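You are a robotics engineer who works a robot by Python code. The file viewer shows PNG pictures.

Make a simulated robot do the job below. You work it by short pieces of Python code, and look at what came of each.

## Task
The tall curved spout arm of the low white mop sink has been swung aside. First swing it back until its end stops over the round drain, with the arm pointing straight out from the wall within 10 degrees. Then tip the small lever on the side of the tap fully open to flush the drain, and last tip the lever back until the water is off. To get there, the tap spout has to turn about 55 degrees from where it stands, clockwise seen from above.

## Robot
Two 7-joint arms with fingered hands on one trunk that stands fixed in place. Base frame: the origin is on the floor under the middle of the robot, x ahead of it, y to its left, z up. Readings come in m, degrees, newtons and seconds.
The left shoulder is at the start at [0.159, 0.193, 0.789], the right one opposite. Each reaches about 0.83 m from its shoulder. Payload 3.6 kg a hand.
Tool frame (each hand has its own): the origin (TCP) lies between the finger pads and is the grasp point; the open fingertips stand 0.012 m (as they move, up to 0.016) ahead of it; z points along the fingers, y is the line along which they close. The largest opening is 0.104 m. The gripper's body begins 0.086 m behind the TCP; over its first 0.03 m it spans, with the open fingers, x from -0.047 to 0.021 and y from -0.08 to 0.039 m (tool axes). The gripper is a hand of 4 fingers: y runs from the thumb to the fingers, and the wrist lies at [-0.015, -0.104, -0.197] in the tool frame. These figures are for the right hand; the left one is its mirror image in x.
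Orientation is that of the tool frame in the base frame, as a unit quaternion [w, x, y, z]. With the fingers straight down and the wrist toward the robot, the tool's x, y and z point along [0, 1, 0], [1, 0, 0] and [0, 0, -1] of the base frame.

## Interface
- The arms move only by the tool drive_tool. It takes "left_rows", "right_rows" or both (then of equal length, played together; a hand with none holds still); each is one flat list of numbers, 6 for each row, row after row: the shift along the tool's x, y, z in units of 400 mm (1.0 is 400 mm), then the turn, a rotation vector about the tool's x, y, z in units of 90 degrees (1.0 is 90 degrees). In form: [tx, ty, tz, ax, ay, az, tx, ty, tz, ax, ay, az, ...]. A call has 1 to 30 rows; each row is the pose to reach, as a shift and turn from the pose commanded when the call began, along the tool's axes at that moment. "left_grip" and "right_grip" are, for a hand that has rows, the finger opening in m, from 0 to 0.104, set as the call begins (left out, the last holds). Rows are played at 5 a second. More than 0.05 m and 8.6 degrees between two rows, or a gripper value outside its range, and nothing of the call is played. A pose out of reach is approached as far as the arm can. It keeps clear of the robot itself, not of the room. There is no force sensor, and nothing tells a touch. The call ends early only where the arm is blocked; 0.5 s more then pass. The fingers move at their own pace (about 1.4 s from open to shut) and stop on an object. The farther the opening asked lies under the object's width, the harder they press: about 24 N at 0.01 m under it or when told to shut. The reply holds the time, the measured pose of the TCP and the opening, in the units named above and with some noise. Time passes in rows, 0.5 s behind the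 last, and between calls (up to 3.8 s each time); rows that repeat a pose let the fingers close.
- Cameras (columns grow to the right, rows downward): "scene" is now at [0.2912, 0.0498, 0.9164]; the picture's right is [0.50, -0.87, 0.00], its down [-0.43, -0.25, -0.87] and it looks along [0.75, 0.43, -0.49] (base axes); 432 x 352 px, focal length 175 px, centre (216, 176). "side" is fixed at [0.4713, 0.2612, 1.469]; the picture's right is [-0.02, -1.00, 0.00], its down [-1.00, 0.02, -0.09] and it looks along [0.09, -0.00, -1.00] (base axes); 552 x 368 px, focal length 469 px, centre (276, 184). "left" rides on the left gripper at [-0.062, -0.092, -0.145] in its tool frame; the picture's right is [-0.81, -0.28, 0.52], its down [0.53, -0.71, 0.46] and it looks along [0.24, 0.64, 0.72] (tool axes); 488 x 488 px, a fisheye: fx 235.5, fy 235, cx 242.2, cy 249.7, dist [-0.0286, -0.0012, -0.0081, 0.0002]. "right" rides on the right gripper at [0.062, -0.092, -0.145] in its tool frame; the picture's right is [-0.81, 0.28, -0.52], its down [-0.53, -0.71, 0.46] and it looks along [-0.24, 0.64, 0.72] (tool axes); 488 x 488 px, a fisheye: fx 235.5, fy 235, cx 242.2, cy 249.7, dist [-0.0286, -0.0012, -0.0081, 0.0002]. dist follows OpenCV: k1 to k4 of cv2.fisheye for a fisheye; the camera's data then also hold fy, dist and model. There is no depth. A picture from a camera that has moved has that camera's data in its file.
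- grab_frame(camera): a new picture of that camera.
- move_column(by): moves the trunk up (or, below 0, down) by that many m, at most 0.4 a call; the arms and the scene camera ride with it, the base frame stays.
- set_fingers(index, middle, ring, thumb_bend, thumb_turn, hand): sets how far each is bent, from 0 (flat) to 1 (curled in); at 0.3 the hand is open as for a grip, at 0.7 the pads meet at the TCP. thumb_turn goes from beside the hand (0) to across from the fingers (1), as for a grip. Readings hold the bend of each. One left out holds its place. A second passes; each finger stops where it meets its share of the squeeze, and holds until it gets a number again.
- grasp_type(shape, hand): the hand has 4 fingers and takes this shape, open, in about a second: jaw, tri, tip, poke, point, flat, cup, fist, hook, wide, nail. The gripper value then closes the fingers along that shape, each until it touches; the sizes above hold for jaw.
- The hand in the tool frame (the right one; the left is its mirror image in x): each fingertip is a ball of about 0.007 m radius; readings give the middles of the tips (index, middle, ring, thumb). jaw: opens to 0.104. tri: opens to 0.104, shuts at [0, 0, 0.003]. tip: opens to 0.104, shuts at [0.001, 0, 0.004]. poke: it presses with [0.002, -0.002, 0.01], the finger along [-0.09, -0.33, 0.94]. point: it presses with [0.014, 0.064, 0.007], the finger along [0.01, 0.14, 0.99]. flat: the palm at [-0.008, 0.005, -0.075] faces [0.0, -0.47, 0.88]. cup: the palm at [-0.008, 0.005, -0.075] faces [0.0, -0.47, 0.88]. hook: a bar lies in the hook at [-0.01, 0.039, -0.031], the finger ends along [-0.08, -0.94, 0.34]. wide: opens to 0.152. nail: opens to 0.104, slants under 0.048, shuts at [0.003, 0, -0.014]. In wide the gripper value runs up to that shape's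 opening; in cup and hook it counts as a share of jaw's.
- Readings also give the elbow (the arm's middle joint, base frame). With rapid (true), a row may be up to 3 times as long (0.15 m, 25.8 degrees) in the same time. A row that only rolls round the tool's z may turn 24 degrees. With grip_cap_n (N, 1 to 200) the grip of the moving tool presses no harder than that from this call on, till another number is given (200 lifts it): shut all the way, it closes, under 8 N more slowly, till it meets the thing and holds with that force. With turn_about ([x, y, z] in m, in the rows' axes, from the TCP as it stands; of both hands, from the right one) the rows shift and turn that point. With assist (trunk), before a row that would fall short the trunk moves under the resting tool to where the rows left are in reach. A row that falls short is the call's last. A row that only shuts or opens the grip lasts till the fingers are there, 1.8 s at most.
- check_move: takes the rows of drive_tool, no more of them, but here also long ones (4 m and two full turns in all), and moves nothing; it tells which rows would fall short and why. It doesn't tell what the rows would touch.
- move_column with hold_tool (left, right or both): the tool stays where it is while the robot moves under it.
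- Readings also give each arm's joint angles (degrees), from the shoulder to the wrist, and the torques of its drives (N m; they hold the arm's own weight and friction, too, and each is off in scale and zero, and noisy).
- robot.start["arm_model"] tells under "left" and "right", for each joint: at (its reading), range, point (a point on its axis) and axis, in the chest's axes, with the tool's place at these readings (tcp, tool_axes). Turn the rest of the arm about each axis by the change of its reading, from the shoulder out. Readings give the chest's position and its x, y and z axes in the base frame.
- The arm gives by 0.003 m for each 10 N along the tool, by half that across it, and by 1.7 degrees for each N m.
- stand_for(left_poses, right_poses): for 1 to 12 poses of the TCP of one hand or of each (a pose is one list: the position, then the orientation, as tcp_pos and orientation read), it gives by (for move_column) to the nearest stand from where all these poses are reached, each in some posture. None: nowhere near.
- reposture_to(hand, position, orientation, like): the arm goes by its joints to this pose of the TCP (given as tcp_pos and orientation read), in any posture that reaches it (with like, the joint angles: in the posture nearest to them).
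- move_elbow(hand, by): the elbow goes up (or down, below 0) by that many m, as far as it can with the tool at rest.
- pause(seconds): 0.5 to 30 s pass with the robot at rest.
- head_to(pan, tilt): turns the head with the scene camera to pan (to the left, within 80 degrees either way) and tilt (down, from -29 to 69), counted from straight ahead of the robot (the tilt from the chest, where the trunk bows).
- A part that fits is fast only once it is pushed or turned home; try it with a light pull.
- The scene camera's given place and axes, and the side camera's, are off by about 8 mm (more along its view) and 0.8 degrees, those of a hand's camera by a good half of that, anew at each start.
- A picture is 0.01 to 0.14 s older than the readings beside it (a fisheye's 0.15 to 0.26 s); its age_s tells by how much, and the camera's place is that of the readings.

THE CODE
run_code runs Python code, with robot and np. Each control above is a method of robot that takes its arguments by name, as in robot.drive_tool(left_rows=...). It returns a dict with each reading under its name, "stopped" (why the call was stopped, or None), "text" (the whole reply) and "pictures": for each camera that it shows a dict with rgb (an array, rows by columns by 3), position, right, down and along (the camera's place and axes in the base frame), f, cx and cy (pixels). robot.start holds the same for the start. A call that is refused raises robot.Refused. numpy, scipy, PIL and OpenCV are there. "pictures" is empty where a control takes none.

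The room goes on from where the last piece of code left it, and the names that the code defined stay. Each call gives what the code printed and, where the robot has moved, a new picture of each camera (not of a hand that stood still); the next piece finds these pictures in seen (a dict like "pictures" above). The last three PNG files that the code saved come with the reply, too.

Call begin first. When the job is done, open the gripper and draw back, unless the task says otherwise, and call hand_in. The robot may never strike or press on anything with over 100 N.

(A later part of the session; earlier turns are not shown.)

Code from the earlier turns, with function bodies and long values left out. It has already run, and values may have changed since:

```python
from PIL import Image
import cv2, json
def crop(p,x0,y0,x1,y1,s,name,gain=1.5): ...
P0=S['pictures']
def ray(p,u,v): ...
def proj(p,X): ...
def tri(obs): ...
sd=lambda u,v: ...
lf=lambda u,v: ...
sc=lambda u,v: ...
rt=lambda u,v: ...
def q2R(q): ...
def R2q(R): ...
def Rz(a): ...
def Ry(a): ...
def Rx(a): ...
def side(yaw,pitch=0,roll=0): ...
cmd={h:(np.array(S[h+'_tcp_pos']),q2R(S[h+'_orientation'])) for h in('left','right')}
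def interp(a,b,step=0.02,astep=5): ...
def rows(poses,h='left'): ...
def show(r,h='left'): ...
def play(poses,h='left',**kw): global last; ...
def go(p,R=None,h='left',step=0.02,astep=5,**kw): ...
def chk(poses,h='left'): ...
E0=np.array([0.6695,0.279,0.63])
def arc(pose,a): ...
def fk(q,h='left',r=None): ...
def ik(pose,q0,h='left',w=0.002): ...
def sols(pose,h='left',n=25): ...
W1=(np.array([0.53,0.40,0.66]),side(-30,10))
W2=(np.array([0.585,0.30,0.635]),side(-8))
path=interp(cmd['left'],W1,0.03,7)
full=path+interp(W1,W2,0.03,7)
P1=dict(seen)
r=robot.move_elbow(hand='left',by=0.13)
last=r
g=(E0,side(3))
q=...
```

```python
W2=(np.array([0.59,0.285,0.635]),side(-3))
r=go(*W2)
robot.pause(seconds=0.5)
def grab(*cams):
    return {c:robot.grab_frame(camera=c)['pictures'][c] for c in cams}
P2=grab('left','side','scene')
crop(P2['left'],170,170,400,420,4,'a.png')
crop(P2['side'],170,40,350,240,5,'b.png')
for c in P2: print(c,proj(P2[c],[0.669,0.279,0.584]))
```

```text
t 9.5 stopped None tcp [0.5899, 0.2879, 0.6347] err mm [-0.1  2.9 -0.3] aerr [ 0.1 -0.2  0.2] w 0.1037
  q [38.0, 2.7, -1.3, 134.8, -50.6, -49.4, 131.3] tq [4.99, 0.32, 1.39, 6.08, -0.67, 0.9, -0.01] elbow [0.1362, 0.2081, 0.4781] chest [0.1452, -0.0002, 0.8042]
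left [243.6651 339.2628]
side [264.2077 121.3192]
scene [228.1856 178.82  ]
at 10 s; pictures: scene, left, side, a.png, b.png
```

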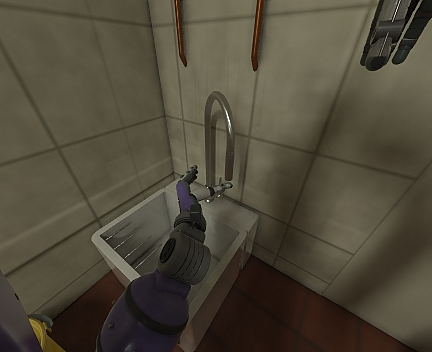

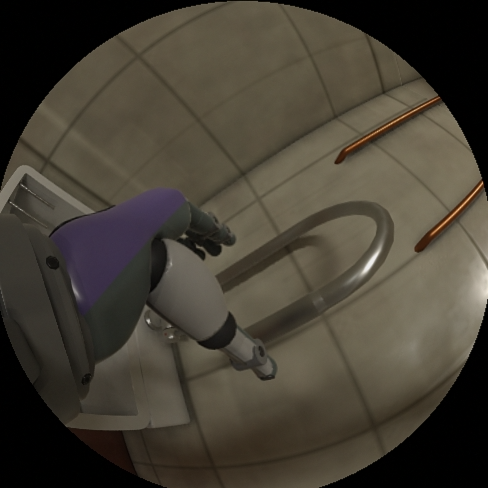

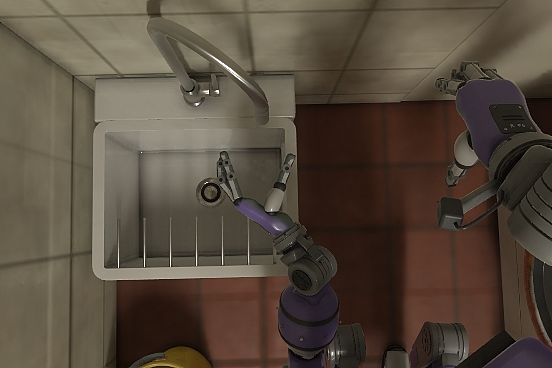

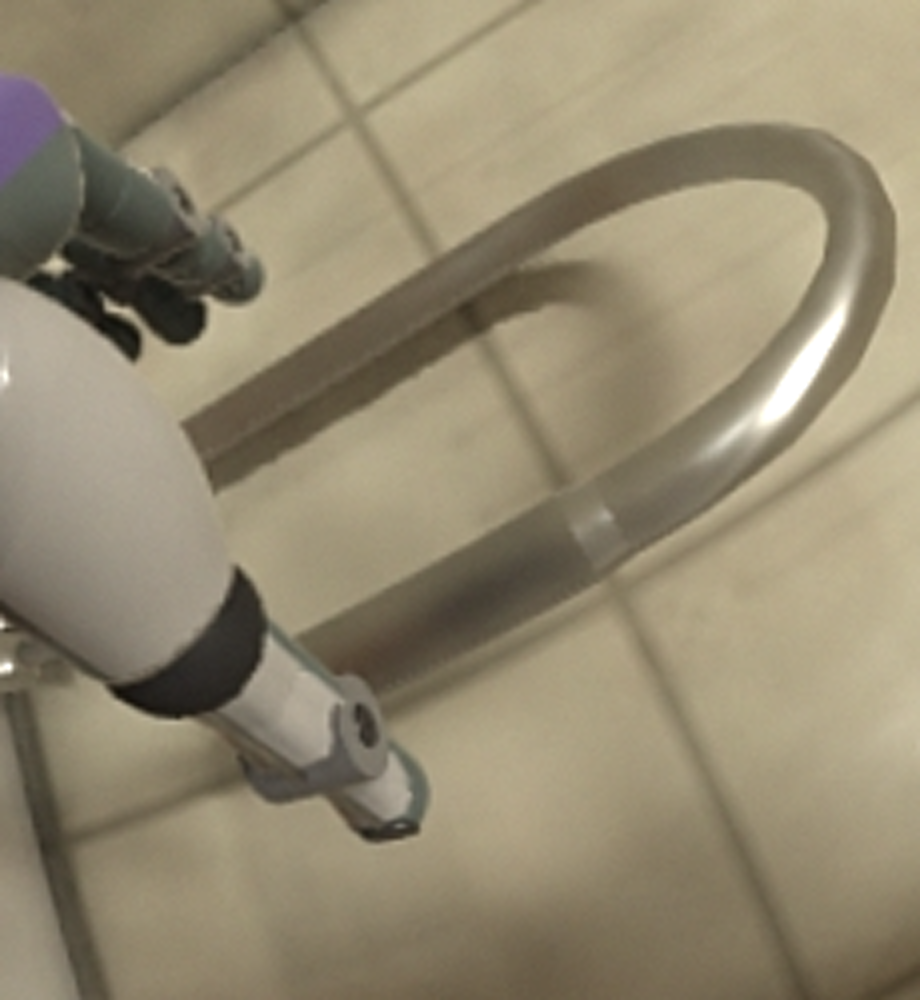

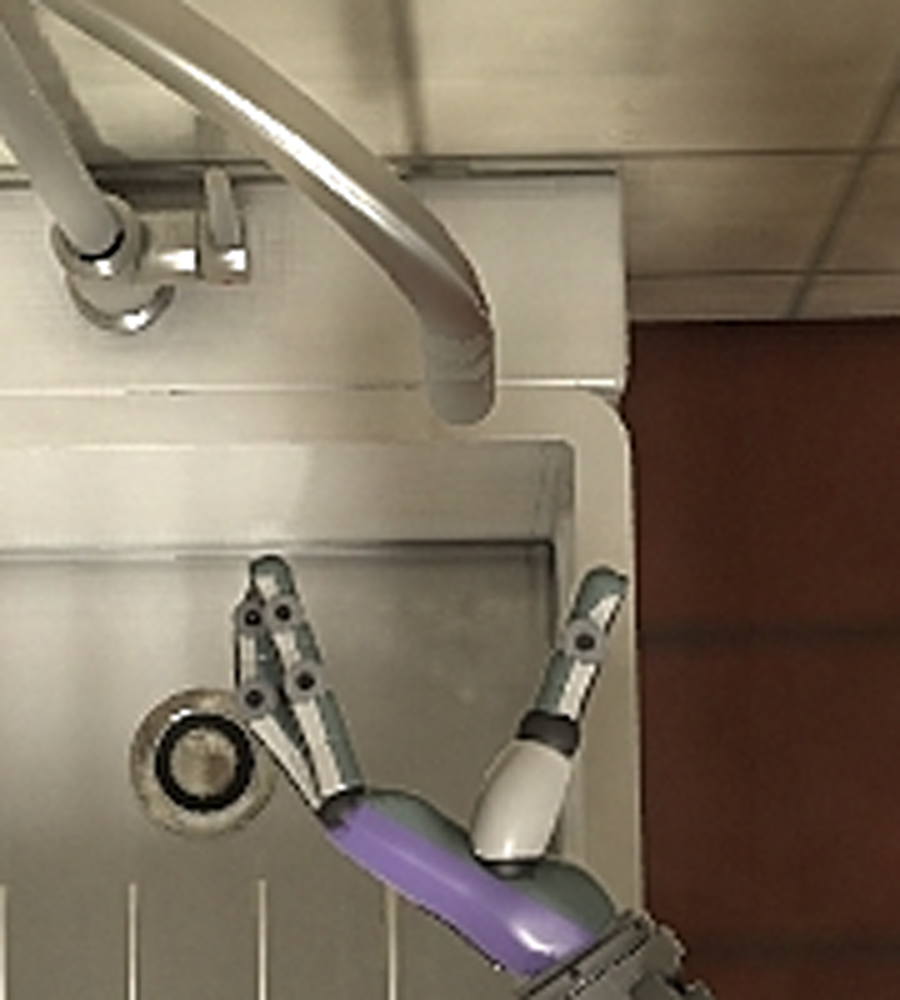

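```python
def tips(r,h='left'):
    return np.array(r[h+'_tcp_pos'])+np.array(r[h+'_fingertips'])@q2R(r[h+'_orientation']).T
def atz(p,u,v,z):
    o,d=ray(p,u,v);return o+d*(z-o[2])/d[2]
r=robot.pause(seconds=0.5);last=r;show(r)
T=tips(r);print(T)
s2=lambda u,v:(P2['side'],170+u/5-.4,40+v/5-.4)
print('index',atz(*s2(271,577),T[0,2])-T[0],'thumb',atz(*s2(604,588),T[3,2])-T[3])
print('end',atz(*s2(461,392),0.584))
print('left cam tips',[proj(P2['left'],t) for t in T], 'seen index',170+238/4,170+275/4,'thumb',170+395/4,170+805/4)
print(tri([(P1['left'],293,366),lf(653,435)]), tri([(P1['left'],293,366),lf(653,435),s2(461,392)]))
print('collar',tri([(P2['left'],170+595/4-.4,170+528/4-.4),(P1['left'],355,331),s2(459,350)]))
```

```text
t 10.5 stopped None tcp [0.5897, 0.2884, 0.6342] err mm [-0.3  3.4 -0.8] aerr [ 0.2 -0.2  0.1] w 0.1037
  q [37.9, 2.9, -1.2, 134.8, -50.4, -49.3, 131.3] tq [5.26, 0.47, 0.96, 6.16, -0.64, 0.91, -0.03] elbow [0.1358, 0.2083, 0.4779] chest [0.1453, -0.0002, 0.8042]
[[0.5959 0.3455 0.6403]
 [0.5974 0.3477 0.6229]
 [0.5928 0.3482 0.6061]
 [0.5887 0.2299 0.6339]]
index [0.0014 0.0056 0.    ] thumb [0.0026 0.0026 0.    ]
end [0.6756 0.2835 0.584 ]
left cam tips [array([232.1627, 238.5771]), array([217.8307, 247.5567]), array([201.463 , 254.4399]), array([267.4699, 361.3801])] seen index 229.5 238.75 thumb 268.75 371.25
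(array([0.6783, 0.2767, 0.5789]), [0.0015, 0.0015]) (array([0.6751, 0.2796, 0.5818]), [0.0033, 0.0017, 0.004])
collar (array([0.669 , 0.2789, 0.6811]), [0.0061, 0.0061, 0.0028])
at 10 s; pictures: scene, side
```

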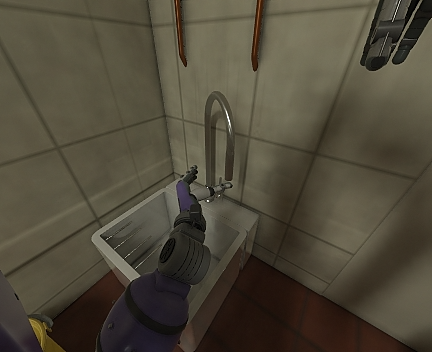

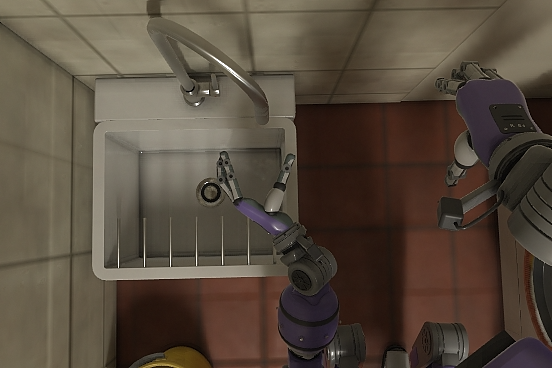

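```python
print('axis by side',atz(*sd(295,435),0.398),atz(*sd(320,485),0.323),'drain',atz(*sd(405,962),0.035))
G=(np.array([0.681,0.278,0.640]),side(3))
r=go(*G,step=0.012)
r=robot.pause(seconds=0.5);last=r;show(r)
P3=grab('left','side')
crop(P3['left'],170,170,400,420,4,'a.png')
crop(P3['side'],170,40,350,240,5,'b.png')
```

```text
axis by side [0.797  0.4572 0.398 ] [0.7941 0.4587 0.323 ] drain [0.5759 0.459  0.035 ]
t 12.4 stopped None tcp [0.6821, 0.2797, 0.6388] err mm [ 1.1  1.7 -1.2] aerr [ 0.1 -0.4 -0.2] w 0.1037
  q [58.3, 10.3, -12.9, 115.1, -57.7, -64.0, 143.6] tq [9.32, 1.02, 1.79, 6.3, -0.82, 0.66, -0.02] elbow [0.2438, 0.2405, 0.4895] chest [0.1453, -0.0002, 0.8039]
t 12.9 stopped None tcp [0.6818, 0.2797, 0.6385] err mm [ 0.8  1.7 -1.5] aerr [ 0.1 -0.3 -0.2] w 0.1037
  q [58.2, 10.3, -12.9, 115.2, -57.6, -64.0, 143.5] tq [9.37, 0.75, 2.3, 6.05, -0.86, 0.75, -0.03] elbow [0.2438, 0.2405, 0.4895] chest [0.1454, -0.0002, 0.8039]
at 13 s; pictures: scene, left, side, a.png, b.png
```

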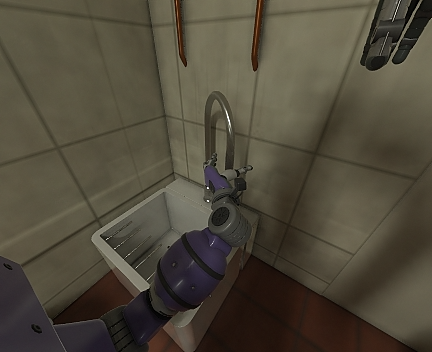

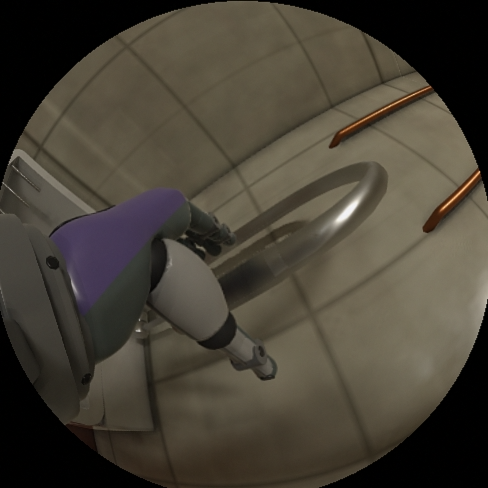

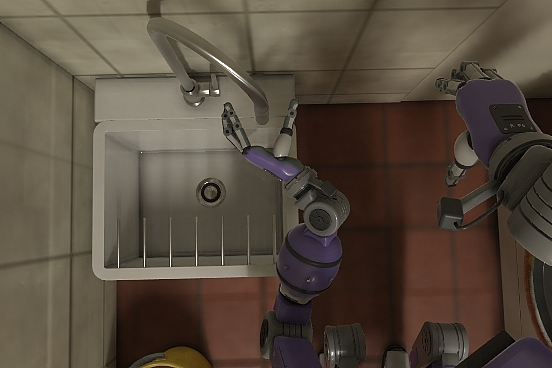

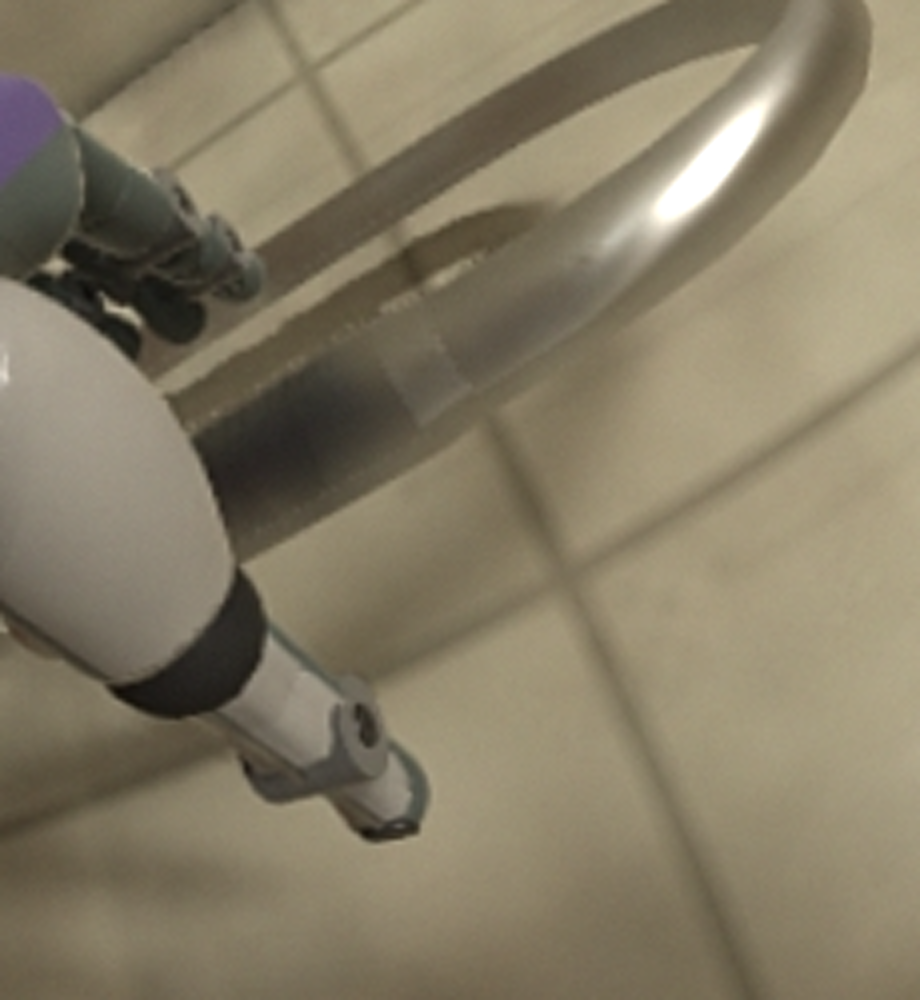

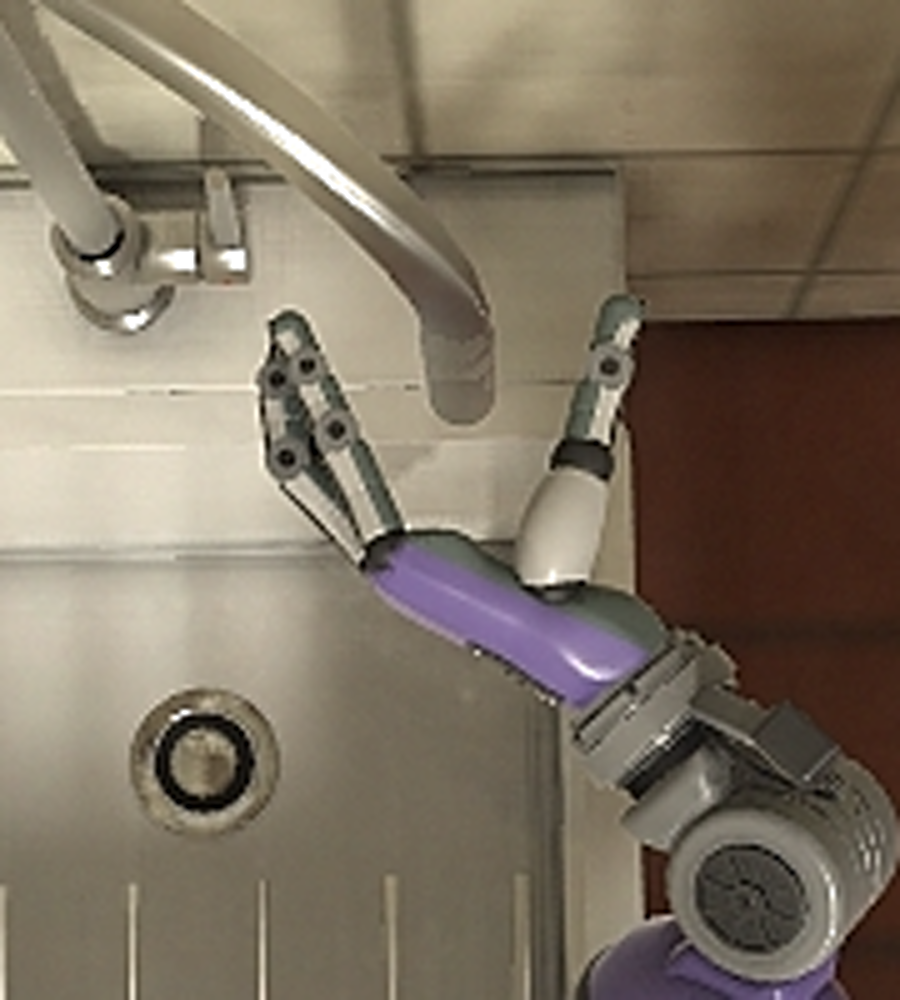

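```python
r=play([cmd['left']]*3,left_grip=0.0,grip_cap_n=12)
r=robot.pause(seconds=1.0);last=r;show(r);print(r['left_fingertips'],r['left_bend'])
P4=grab('left','side')
crop(P4['left'],170,170,400,420,4,'a.png')
crop(P4['side'],170,40,350,240,5,'b.png')
```

```text
t 17.2 stopped None tcp [0.6826, 0.2798, 0.6392] err mm [ 1.6  1.8 -0.8] aerr [ 0.  -0.3 -0.2] w 0.0072
  q [58.3, 10.4, -12.8, 115.1, -57.5, -63.8, 143.6] tq [9.36, -0.06, 1.32, 6.48, -0.91, 0.88, 0.03] elbow [0.2456, 0.2426, 0.49] chest [0.1455, -0.0001, 0.8039]
t 18.2 stopped None tcp [0.6825, 0.2799, 0.6392] err mm [ 1.5  1.9 -0.8] aerr [ 0.  -0.3 -0.2] w 0.0054
  q [58.3, 10.4, -12.8, 115.1, -57.5, -63.8, 143.7] tq [9.56, 0.07, 1.13, 6.45, -0.81, 0.87, -0.05] elbow [0.2456, 0.2426, 0.49] chest [0.1455, -0.0001, 0.8039]
[[-0.006, 0.0082, 0.0038], [0.0112, 0.0076, 0.0034], [0.0274, 0.0109, -0.0004], [-0.0007, -0.0118, 0.0027]] [0.69, 0.7, 0.68, 0.66, 1.0]
at 18 s; pictures: scene, left, side, a.png, b.png
```

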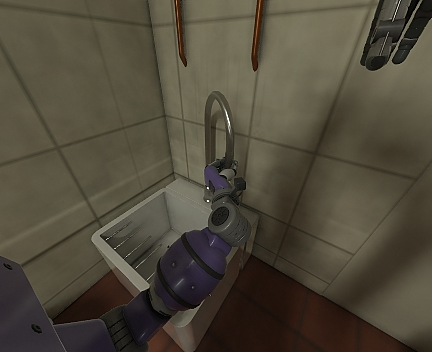

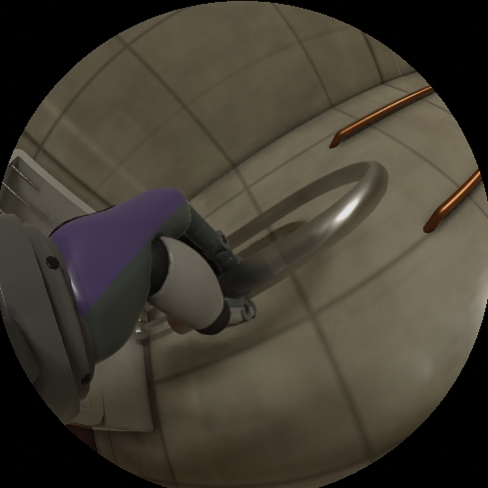

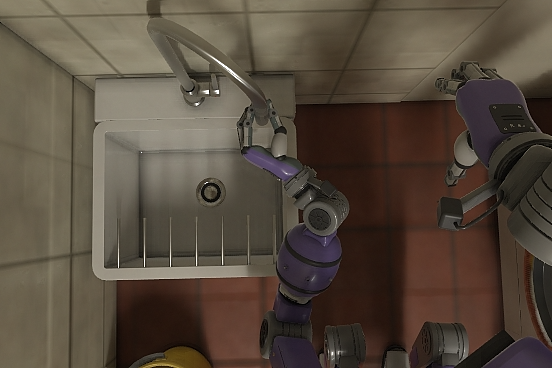

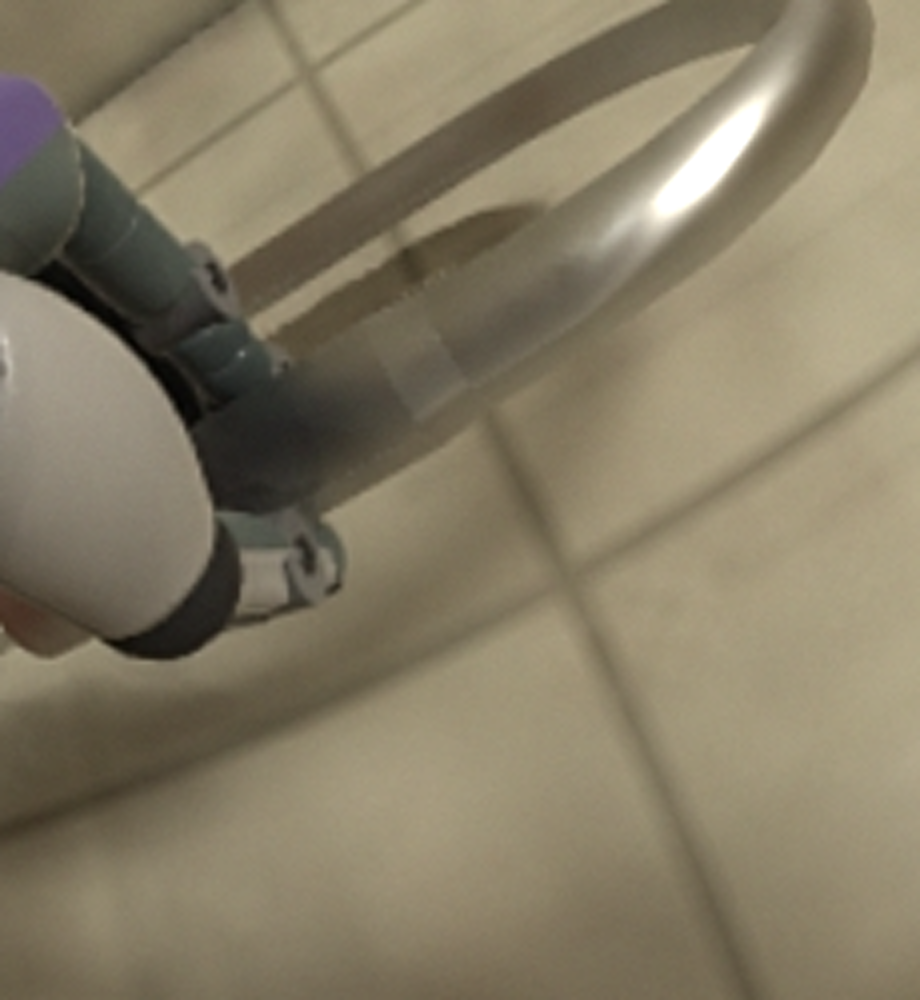

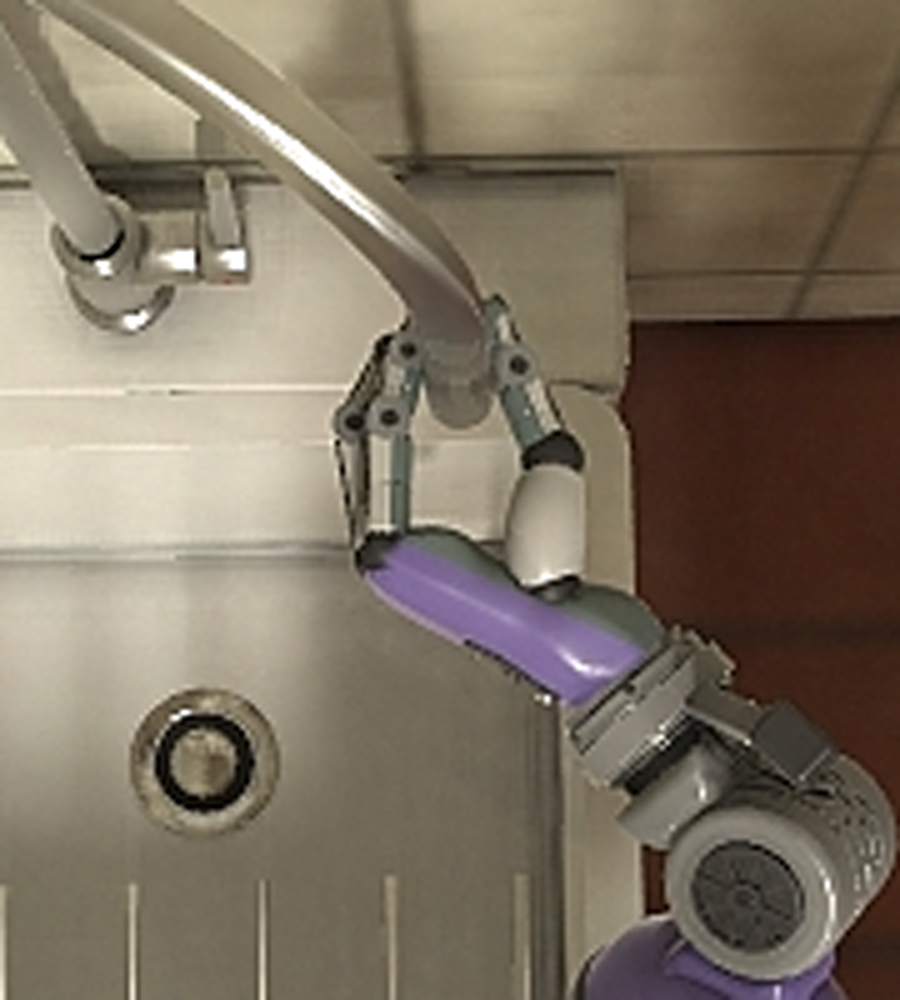

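```python
AX=np.array([0.794,0.455,0])
G=cmd['left']
r=play([arc(G,-a) for a in np.arange(2,20.1,2)]);print(r['left_fingertips'],r['left_bend'])
P5=grab('side')
crop(P5['side'],130,0,330,240,4,'b.png')
```

```text
t 20.6 stopped None tcp [0.6309, 0.328, 0.6386] err mm [ 3.6  0.7 -1.4] aerr [-0.2  0.1  0.2] w 0.0044
  q [39.1, 32.4, 2.3, 128.3, -27.1, -45.7, 144.3] tq [5.11, 5.97, 3.45, 7.8, -0.63, 1.25, -0.01] elbow [0.1492, 0.361, 0.5272] chest [0.1456, -0.0, 0.8044]
[[-0.0059, 0.0096, 0.0055], [0.0104, 0.0067, 0.0041], [0.0274, 0.0109, -0.0004], [0.001, -0.011, 0.0031]] [0.68, 0.7, 0.67, 0.67, 1.0]
at 21 s; pictures: scene, left, side, b.png
```

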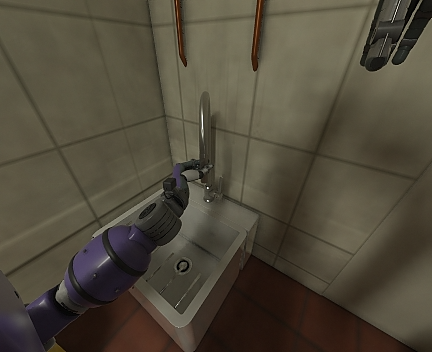

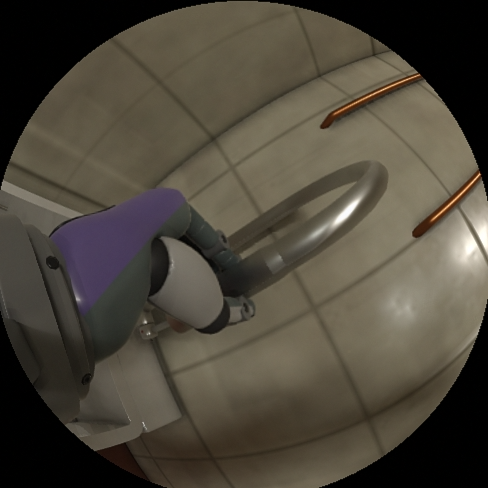

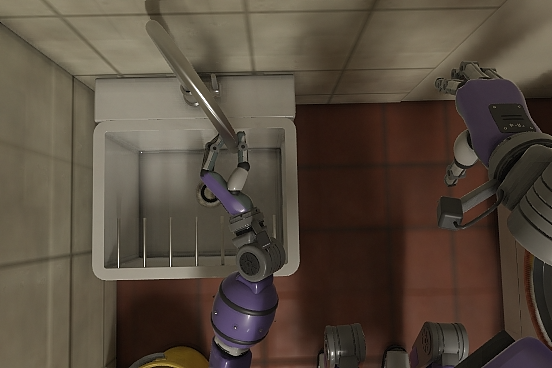

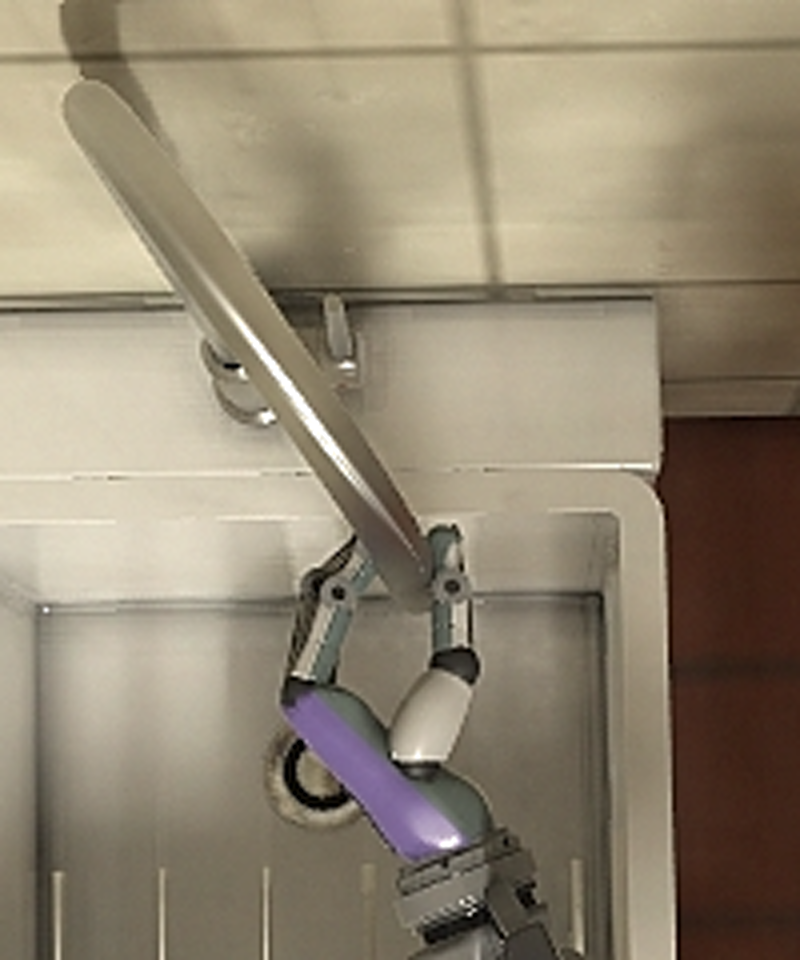

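```python
r=play([arc(G,-a) for a in np.arange(22,54.1,2)]);print(r['left_fingertips'],r['left_bend'])
r=robot.pause(seconds=0.5);last=r;show(r)
P6=grab('side','scene','left')
def spout(ang,R=0.213,ax=(0.795,0.456),z0=0.40,zc=0.68,ze=0.584):
    d=np.array([-np.cos(np.radians(ang)),-np.sin(np.radians(ang)),0]);a=np.array([ax[0],ax[1],0])
    pts=[a+[0,0,z] for z in np.linspace(z0,zc,8)]
    pts+=[a+d*R/2*(1-np.cos(t))+[0,0,zc+R/2*np.sin(t)] for t in np.linspace(0,np.pi,14)]
    pts+=[a+d*R+[0,0,z] for z in np.linspace(zc,ze,4)]
    return pts
def overlay(p,pts,box,s,name,gain=1.5):
    x0,y0,x1,y1=box
    im=cv2.resize(np.clip(p['rgb'][y0:y1,x0:x1]*gain,0,255).astype(np.uint8),None,fx=s,fy=s,interpolation=cv2.INTER_CUBIC)
    for X in pts:
        u,v=proj(p,X);cv2.circle(im,(int((u-x0+.5)*s),int((v-y0+.5)*s)),3,(255,0,0),-1)
    Image.fromarray(im).save(name)
off=np.array([0.002,0.003,0])
overlay(P6['side'],[x+off for x in spout(0)],(100,0,300,240),4,'a.png')
overlay(P0['side'],[x+off for x in spout(55)],(100,0,300,240),4,'b.png')
```

```text
t 24.4 stopped None tcp [0.5894, 0.4408, 0.6397] err mm [ 5.  -1.6 -0.3] aerr [-0.1 -0.  -0.2] w 0.0041
  q [8.4, 64.8, 29.2, 98.4, 4.8, 20.7, 152.6] tq [4.0, 9.13, 8.66, 2.94, 0.39, 1.92, 0.05] elbow [0.1028, 0.4819, 0.6827] chest [0.1457, 0.0013, 0.804]
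[[-0.0052, 0.0099, 0.0054], [0.0104, 0.0067, 0.0041], [0.0278, 0.0123, 0.0001], [-0.0006, -0.0096, 0.0025]] [0.66, 0.7, 0.67, 0.67, 1.0]
t 24.9 stopped None tcp [0.5894, 0.4409, 0.6397] err mm [ 5.  -1.5 -0.3] aerr [-0.1  0.  -0.2] w 0.0041
  q [8.3, 64.8, 29.2, 98.4, 4.8, 20.6, 152.7] tq [3.42, 8.79, 8.78, 3.19, 0.34, 1.91, 0.0] elbow [0.1028, 0.4819, 0.6827] chest [0.1457, 0.0013, 0.804]
at 25 s; pictures: scene, left, side, a.png, b.png
```

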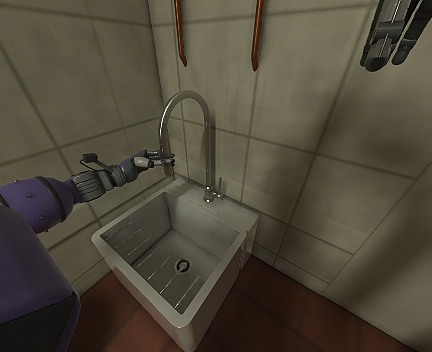

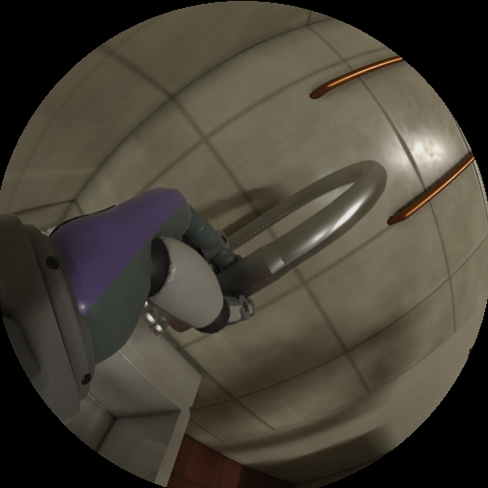

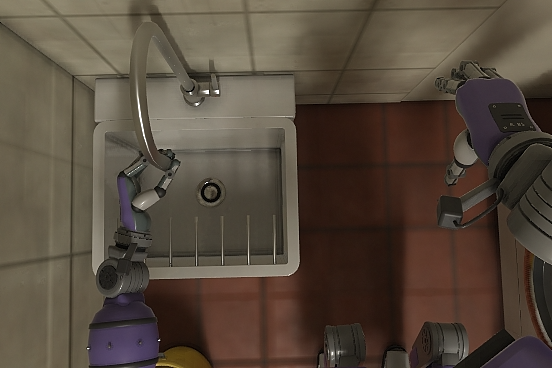

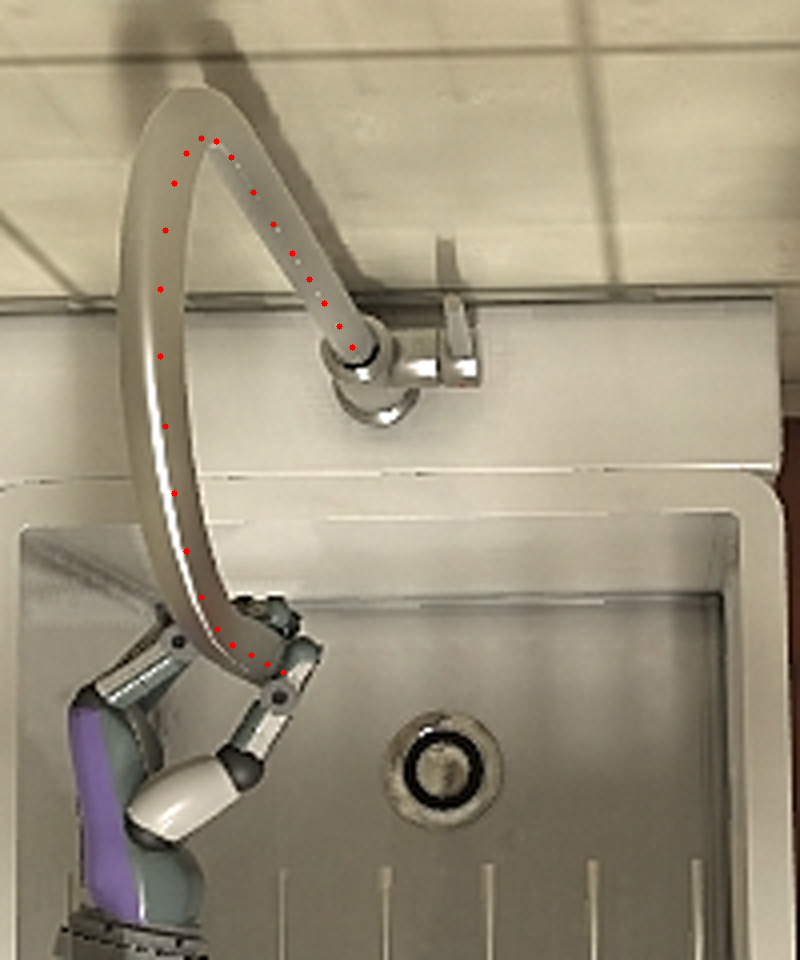

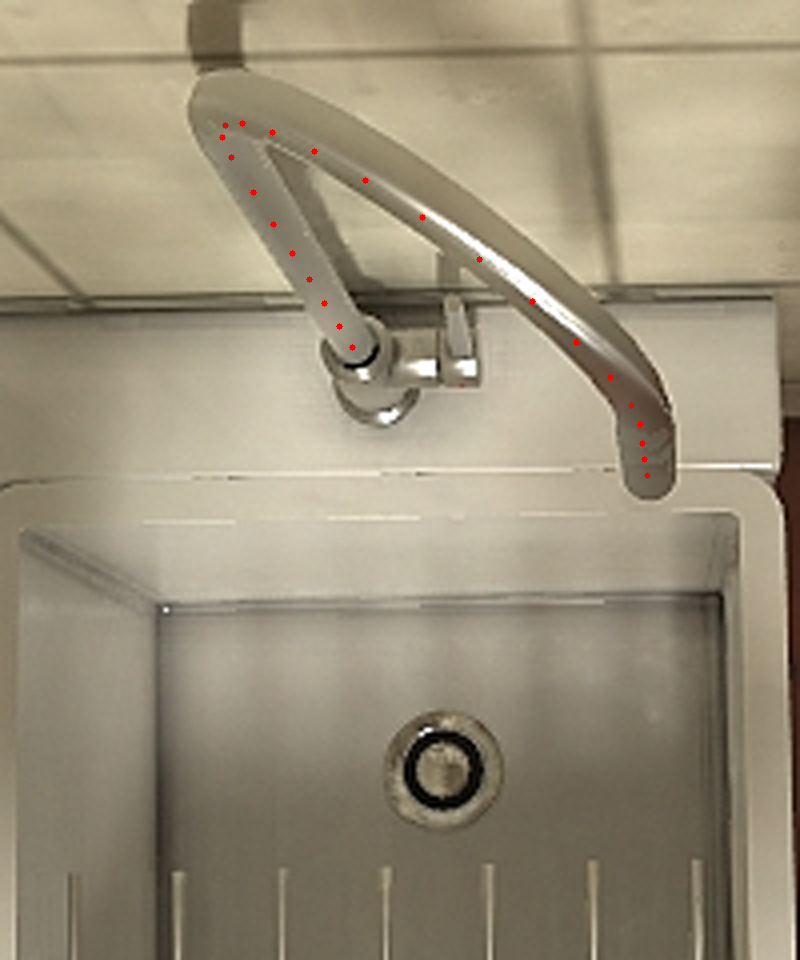

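```python
p,R=cmd['left']
r=play([(p+np.array([0.002,0.001,0]),R)],left_grip=0.104)
r=robot.pause(seconds=1.0);last=r;show(r)
p,R=cmd['left']
r=go(p-0.075*R[:,2],R,step=0.015)
P7=grab('side','scene','left')
overlay(P7['side'],[x+off for x in spout(0,zc=0.695)],(100,0,300,240),4,'a.png')
overlay(P7['scene'],spout(0,zc=0.695),(120,70,260,290),4,'b.png')
```

```text
t 25.6 stopped None tcp [0.5877, 0.4425, 0.6396] err mm [ 1.3 -0.9 -0.4] aerr [-0.1 -0.2 -0.3] w 0.0058
  q [8.3, 64.8, 29.3, 98.0, 4.8, 21.1, 152.6] tq [3.98, 9.5, 8.35, 2.39, 0.18, 0.72, 0.01] elbow [0.1028, 0.4819, 0.6827] chest [0.1463, 0.0001, 0.8055]
t 26.7 stopped None tcp [0.5859, 0.4448, 0.6384] err mm [-0.5  1.4 -1.6] aerr [-0.1 -0.2  0.1] w 0.0958
  q [8.0, 64.7, 29.7, 98.1, 4.6, 21.0, 152.7] tq [4.63, 10.34, 7.71, 2.54, 0.24, 0.54, -0.01] elbow [0.1014, 0.4819, 0.6833] chest [0.1461, 0.0001, 0.8055]
t 28.2 stopped None tcp [0.5399, 0.5017, 0.6387] err mm [ 0.7  0.  -1.3] aerr [ 0.1 -0.1  0.1] w 0.0978
  q [-4.2, 63.3, 41.6, 90.5, 3.3, 33.6, 156.5] tq [3.42, 9.21, 7.56, 1.88, 0.44, 0.58, -0.01] elbow [0.0741, 0.4812, 0.6978] chest [0.146, 0.0001, 0.8055]
at 29 s; pictures: scene, left, side, a.png, b.png
```

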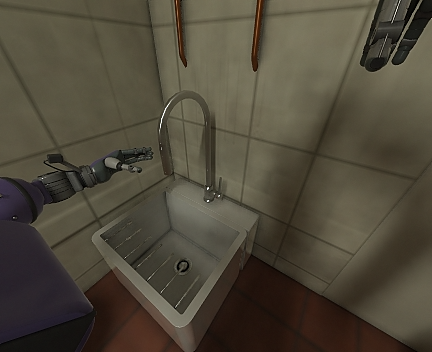

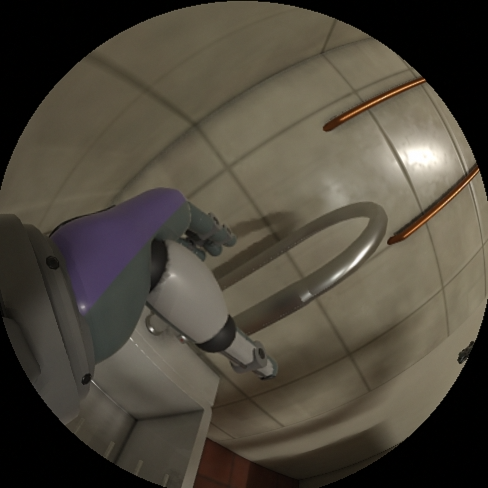

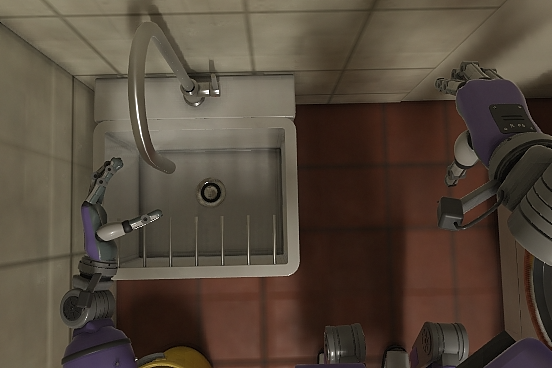

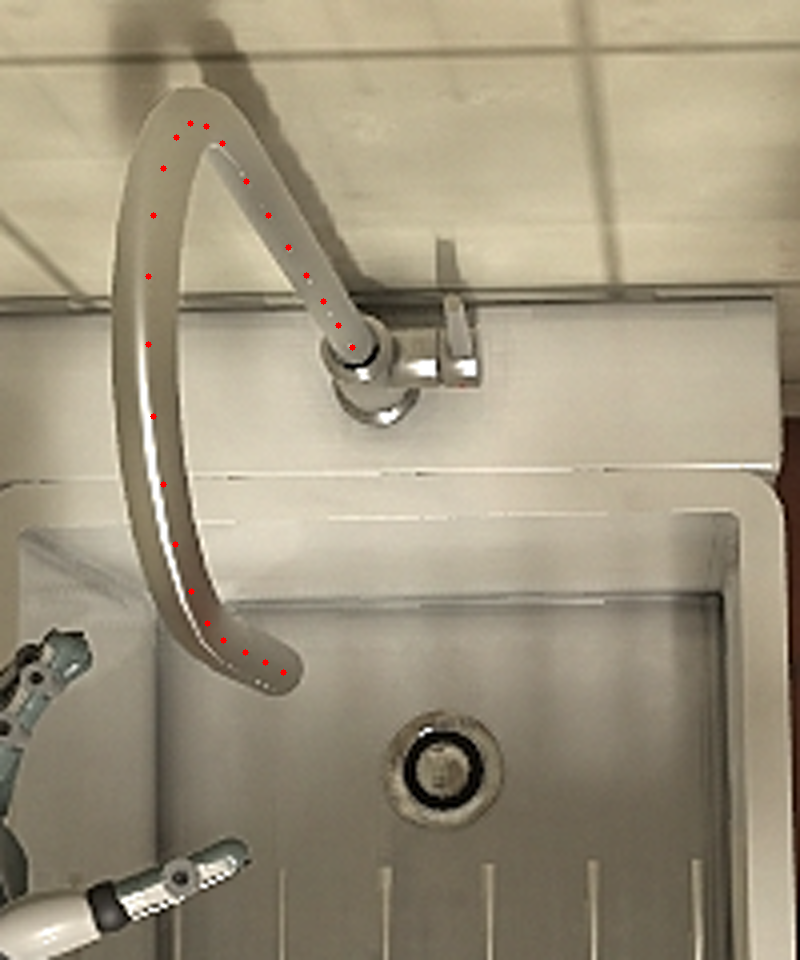

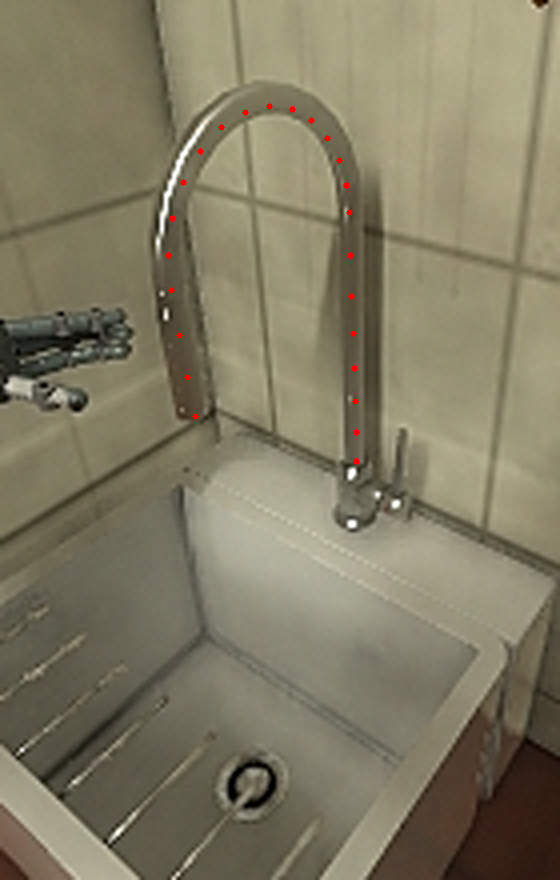

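```python
SP=np.array(spout(-1,zc=0.70))
SPd=np.vstack([np.linspace(SP[i],SP[i+1],4) for i in range(len(SP)-1)])
CAML=np.array([-0.062,-0.092,-0.145])
def camat(pose):
    p0=P7['left'];R7=q2R(R7q);Rr=pose[1]@R7.T
    d=dict(p0);d['position']=pose[0]+pose[1]@CAML
    for k in('right','down','along'):d[k]=Rr@p0[k]
    return d
R7q=last['left_orientation']
def bodypts(q):
    p,R,pts=fk(q);B=[]
    for s in np.linspace(0,1,6): B.append((pts[3]+(pts[5]-pts[3])*s,0.06))
    for t,rad in [((0,0,0),0.025),((0.025,0.01,0),0.015),((0.01,0.035,-0.04),0.03),((0,-0.035,-0.04),0.02),((0.01,0.02,-0.075),0.035),((0.01,-0.03,-0.10),0.04),((0.015,-0.07,-0.15),0.045),(CAML,0.03)]:
        B.append((p+R@np.array(t),rad))
    return B
def sim(poses,every=1):
    q=np.array(last['left_joint angles'])
    for i,ps in enumerate(poses):
        q,e=ik(ps,q,w=0.01);pts=fk(q)[2];B=bodypts(q)
        ds=min(np.linalg.norm(SPd-c,axis=1).min()-rad-0.013 for c,rad in B)
        zmin=min(c[2]-rad for c,rad in B)
        if i%every==0 or i==len(poses)-1: print(ps[0].round(3),q.round(0),round(e,3),'elb',pts[3].round(2),'wr',pts[5].round(2),'spout',round(ds,3),'zmin',round(zmin,3))
A1=(np.array([0.49,0.48,0.61]),side(-48,5))
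A2=(np.array([0.50,0.33,0.52]),side(-28,18))
A3=(np.array([0.60,0.28,0.47]),side(-8,25))
A4=(np.array([0.72,0.30,0.43]),side(5,30))
path=interp(cmd['left'],A1,0.025,6)+interp(A1,A2,0.025,6)+interp(A2,A3,0.025,6)+interp(A3,A4,0.025,6)
sim(path);chk(path)
for X in ([0.798,0.398,0.367],[0.798,0.39,0.475]):print(proj(camat(A4),X),proj(camat(A3),X))
```

```text
[0.523 0.494 0.63 ] [ -8.  60.  44.  95.   1.  31. 156.] 0.0 elb [0.06 0.47 0.7 ] wr [0.32 0.58 0.62] spout 0.031 zmin 0.561
[0.506 0.487 0.62 ] [-11.  57.  46.  99.  -0.  30. 155.] 0.0 elb [0.04 0.47 0.69] wr [0.3  0.57 0.62] spout 0.043 zmin 0.557
[0.49 0.48 0.61] [-14.  54.  47. 102.  -2.  28. 154.] 0.0 elb [0.02 0.46 0.69] wr [0.28 0.56 0.61] spout 0.056 zmin 0.552
[0.491 0.461 0.599] [-14.  51.  46. 108.  -3.  21. 152.] 0.0 elb [0.01 0.45 0.69] wr [0.28 0.53 0.61] spout 0.053 zmin 0.547
[0.492 0.442 0.588] [-13.  49.  43. 113.  -4.  14. 150.] 0.0 elb [0.   0.44 0.68] wr [0.28 0.5  0.6 ] spout 0.053 zmin 0.542
[0.494 0.424 0.576] [-11.  46.  40. 118.  -6.   7. 148.] 0.0 elb [-0.    0.43  0.67] wr [0.28 0.47 0.6 ] spout 0.056 zmin 0.536
[0.495 0.405 0.565] [ -9.  44.  37. 122.  -8.   0. 146.] 0.0 elb [-0.01  0.42  0.66] wr [0.28 0.44 0.59] spout 0.057 zmin 0.525
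[0.496 0.386 0.554] [ -7.  42.  32. 126. -10.  -7. 144.] 0.0 elb [-0.01  0.41  0.64] wr [0.28 0.41 0.58] spout 0.063 zmin 0.514
[0.498 0.368 0.542] [ -4.  39.  28. 129. -13. -13. 142.] 0.0 elb [-0.01  0.4   0.63] wr [0.28 0.39 0.58] spout 0.073 zmin 0.503
[0.499 0.349 0.531] [ -1.  36.  23. 132. -16. -20. 139.] 0.0 elb [-0.01  0.39  0.61] wr [0.28 0.36 0.57] spout 0.085 zmin 0.492
[0.5  0.33 0.52] [  2.  33.  17. 134. -20. -26. 137.] 0.0 elb [-0.    0.37  0.59] wr [0.28 0.33 0.57] spout 0.1 zmin 0.481
[0.52 0.32 0.51] [ 10.  30.  11. 133. -23. -34. 134.] 0.0 elb [0.02 0.35 0.56] wr [0.3  0.3  0.56] spout 0.1 zmin 0.471
[0.54 0.31 0.5 ] [ 17.  26.   5. 132. -26. -41. 131.] 0.0 elb [0.04 0.33 0.54] wr [0.33 0.28 0.56] spout 0.104 zmin 0.462
[0.56 0.3  0.49] [ 24.  22.   0. 129. -30. -47. 129.] 0.0 elb [0.07 0.31 0.51] wr [0.35 0.25 0.55] spout 0.111 zmin 0.452
[0.58 0.29 0.48] [ 30.  17.  -3. 125. -35. -52. 127.] 0.0 elb [0.1  0.28 0.5 ] wr [0.38 0.23 0.55] spout 0.121 zmin 0.437
[0.6  0.28 0.47] [ 35.  12.  -6. 120. -41. -56. 127.] 0.0 elb [0.12 0.25 0.49] wr [0.4  0.2  0.54] spout 0.133 zmin 0.426
[0.62  0.283 0.463] [ 40.  10.  -6. 116. -42. -57. 127.] 0.0 elb [0.15 0.25 0.48] wr [0.43 0.2  0.54] spout 0.133 zmin 0.422
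[0.64  0.287 0.457] [ 44.   9.  -6. 111. -43. -58. 127.] 0.0 elb [0.17 0.24 0.48] wr [0.45 0.19 0.53] spout 0.133 zmin 0.419
[0.66 0.29 0.45] [ 48.   7.  -6. 105. -45. -59. 128.] 0.0 elb [0.19 0.23 0.48] wr [0.48 0.19 0.53] spout 0.135 zmin 0.413
[0.68  0.293 0.443] [ 53.   6.  -6.  99. -47. -60. 130.] 0.0 elb [0.22 0.22 0.48] wr [0.5  0.19 0.52] spout 0.14 zmin 0.406
[0.7   0.297 0.437] [ 57.   5.  -6.  93. -49. -60. 131.] 0.0 elb [0.24 0.21 0.49] wr [0.53 0.18 0.52] spout 0.143 zmin 0.4
[0.72 0.3  0.43] [ 62.   3.  -6.  86. -51. -61. 134.] 0.0 elb [0.26 0.21 0.5 ] wr [0.55 0.18 0.52] spout 0.128 zmin 0.393
every row is in reach
left fingertips at the last pose, as now bent (base frame): [[0.722, 0.359, 0.434], [0.714, 0.36, 0.419], [0.703, 0.359, 0.407], [0.728, 0.243, 0.429]]
[257.0435 266.4692] [270.8658 267.9076]
[305.3545 208.2721] [311.5396 228.8416]
at 31 s; pictures: scene, side
```

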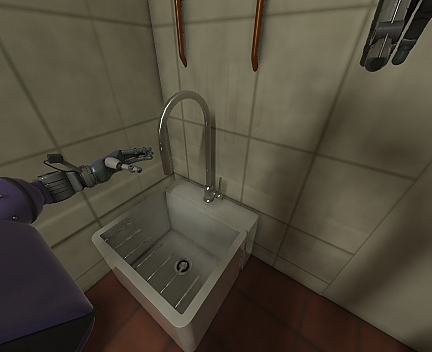

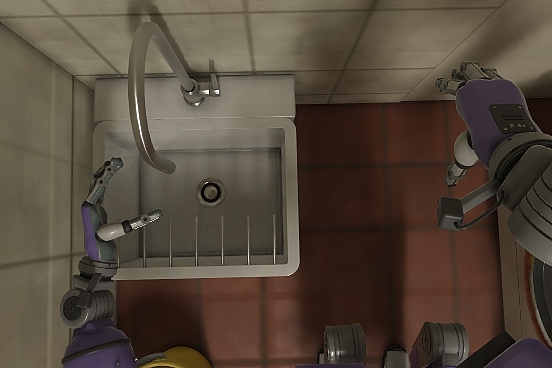

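```python
r=play([cmd['left']],left_grip=0.03,grip_cap_n=15)
r=play(path[:15])
r=play(path[15:])
r=robot.pause(seconds=0.5);last=r;show(r)
P8=grab('side','scene','left')
crop(P8['left'],200,150,360,330,6,'a.png',1.7)
```

```text
t 35.1 stopped None tcp [0.5403, 0.5013, 0.6387] err mm [ 1.1 -0.4 -1.3] aerr [-0.1 -0.2  0.1] w 0.0303
  q [-4.1, 63.3, 41.5, 90.5, 3.3, 33.5, 156.4] tq [2.91, 9.12, 7.85, 1.75, 0.46, 0.52, 0.01] elbow [0.0741, 0.4804, 0.6991] chest [0.1461, 0.0001, 0.8055]
t 38.6 stopped None tcp [0.5835, 0.292, 0.4782] err mm [ 3.5  2.  -1.8] aerr [ 0.2 -0.2  0.1] w 0.0315
  q [30.3, 13.9, -1.0, 124.6, -34.0, -49.9, 123.7] tq [4.17, 2.39, 2.48, 6.53, -0.63, 0.66, -0.04] elbow [0.0947, 0.2667, 0.4897] chest [0.1474, 0.0007, 0.8041]
t 40.6 stopped None tcp [0.7201, 0.2987, 0.4303] err mm [ 0.1 -1.3  0.3] aerr [ 0.1  0.  -0.2] w 0.0315
  q [63.4, 11.0, -15.1, 86.0, -45.3, -66.8, 139.6] tq [11.19, 0.43, 2.37, 6.18, -0.9, 0.39, 0.0] elbow [0.2724, 0.2471, 0.5004] chest [0.1456, -0.0012, 0.804]
t 41.1 stopped None tcp [0.7199, 0.2986, 0.4302] err mm [-0.1 -1.4  0.2] aerr [-0.1  0.1 -0.3] w 0.0315
  q [63.4, 11.0, -15.1, 86.1, -45.2, -66.9, 139.5] tq [10.96, 0.77, 2.27, 6.57, -0.94, 0.46, -0.01] elbow [0.2719, 0.2451, 0.5014] chest [0.1456, -0.0012, 0.804]
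at 41 s; pictures: scene, left, side, a.png
```

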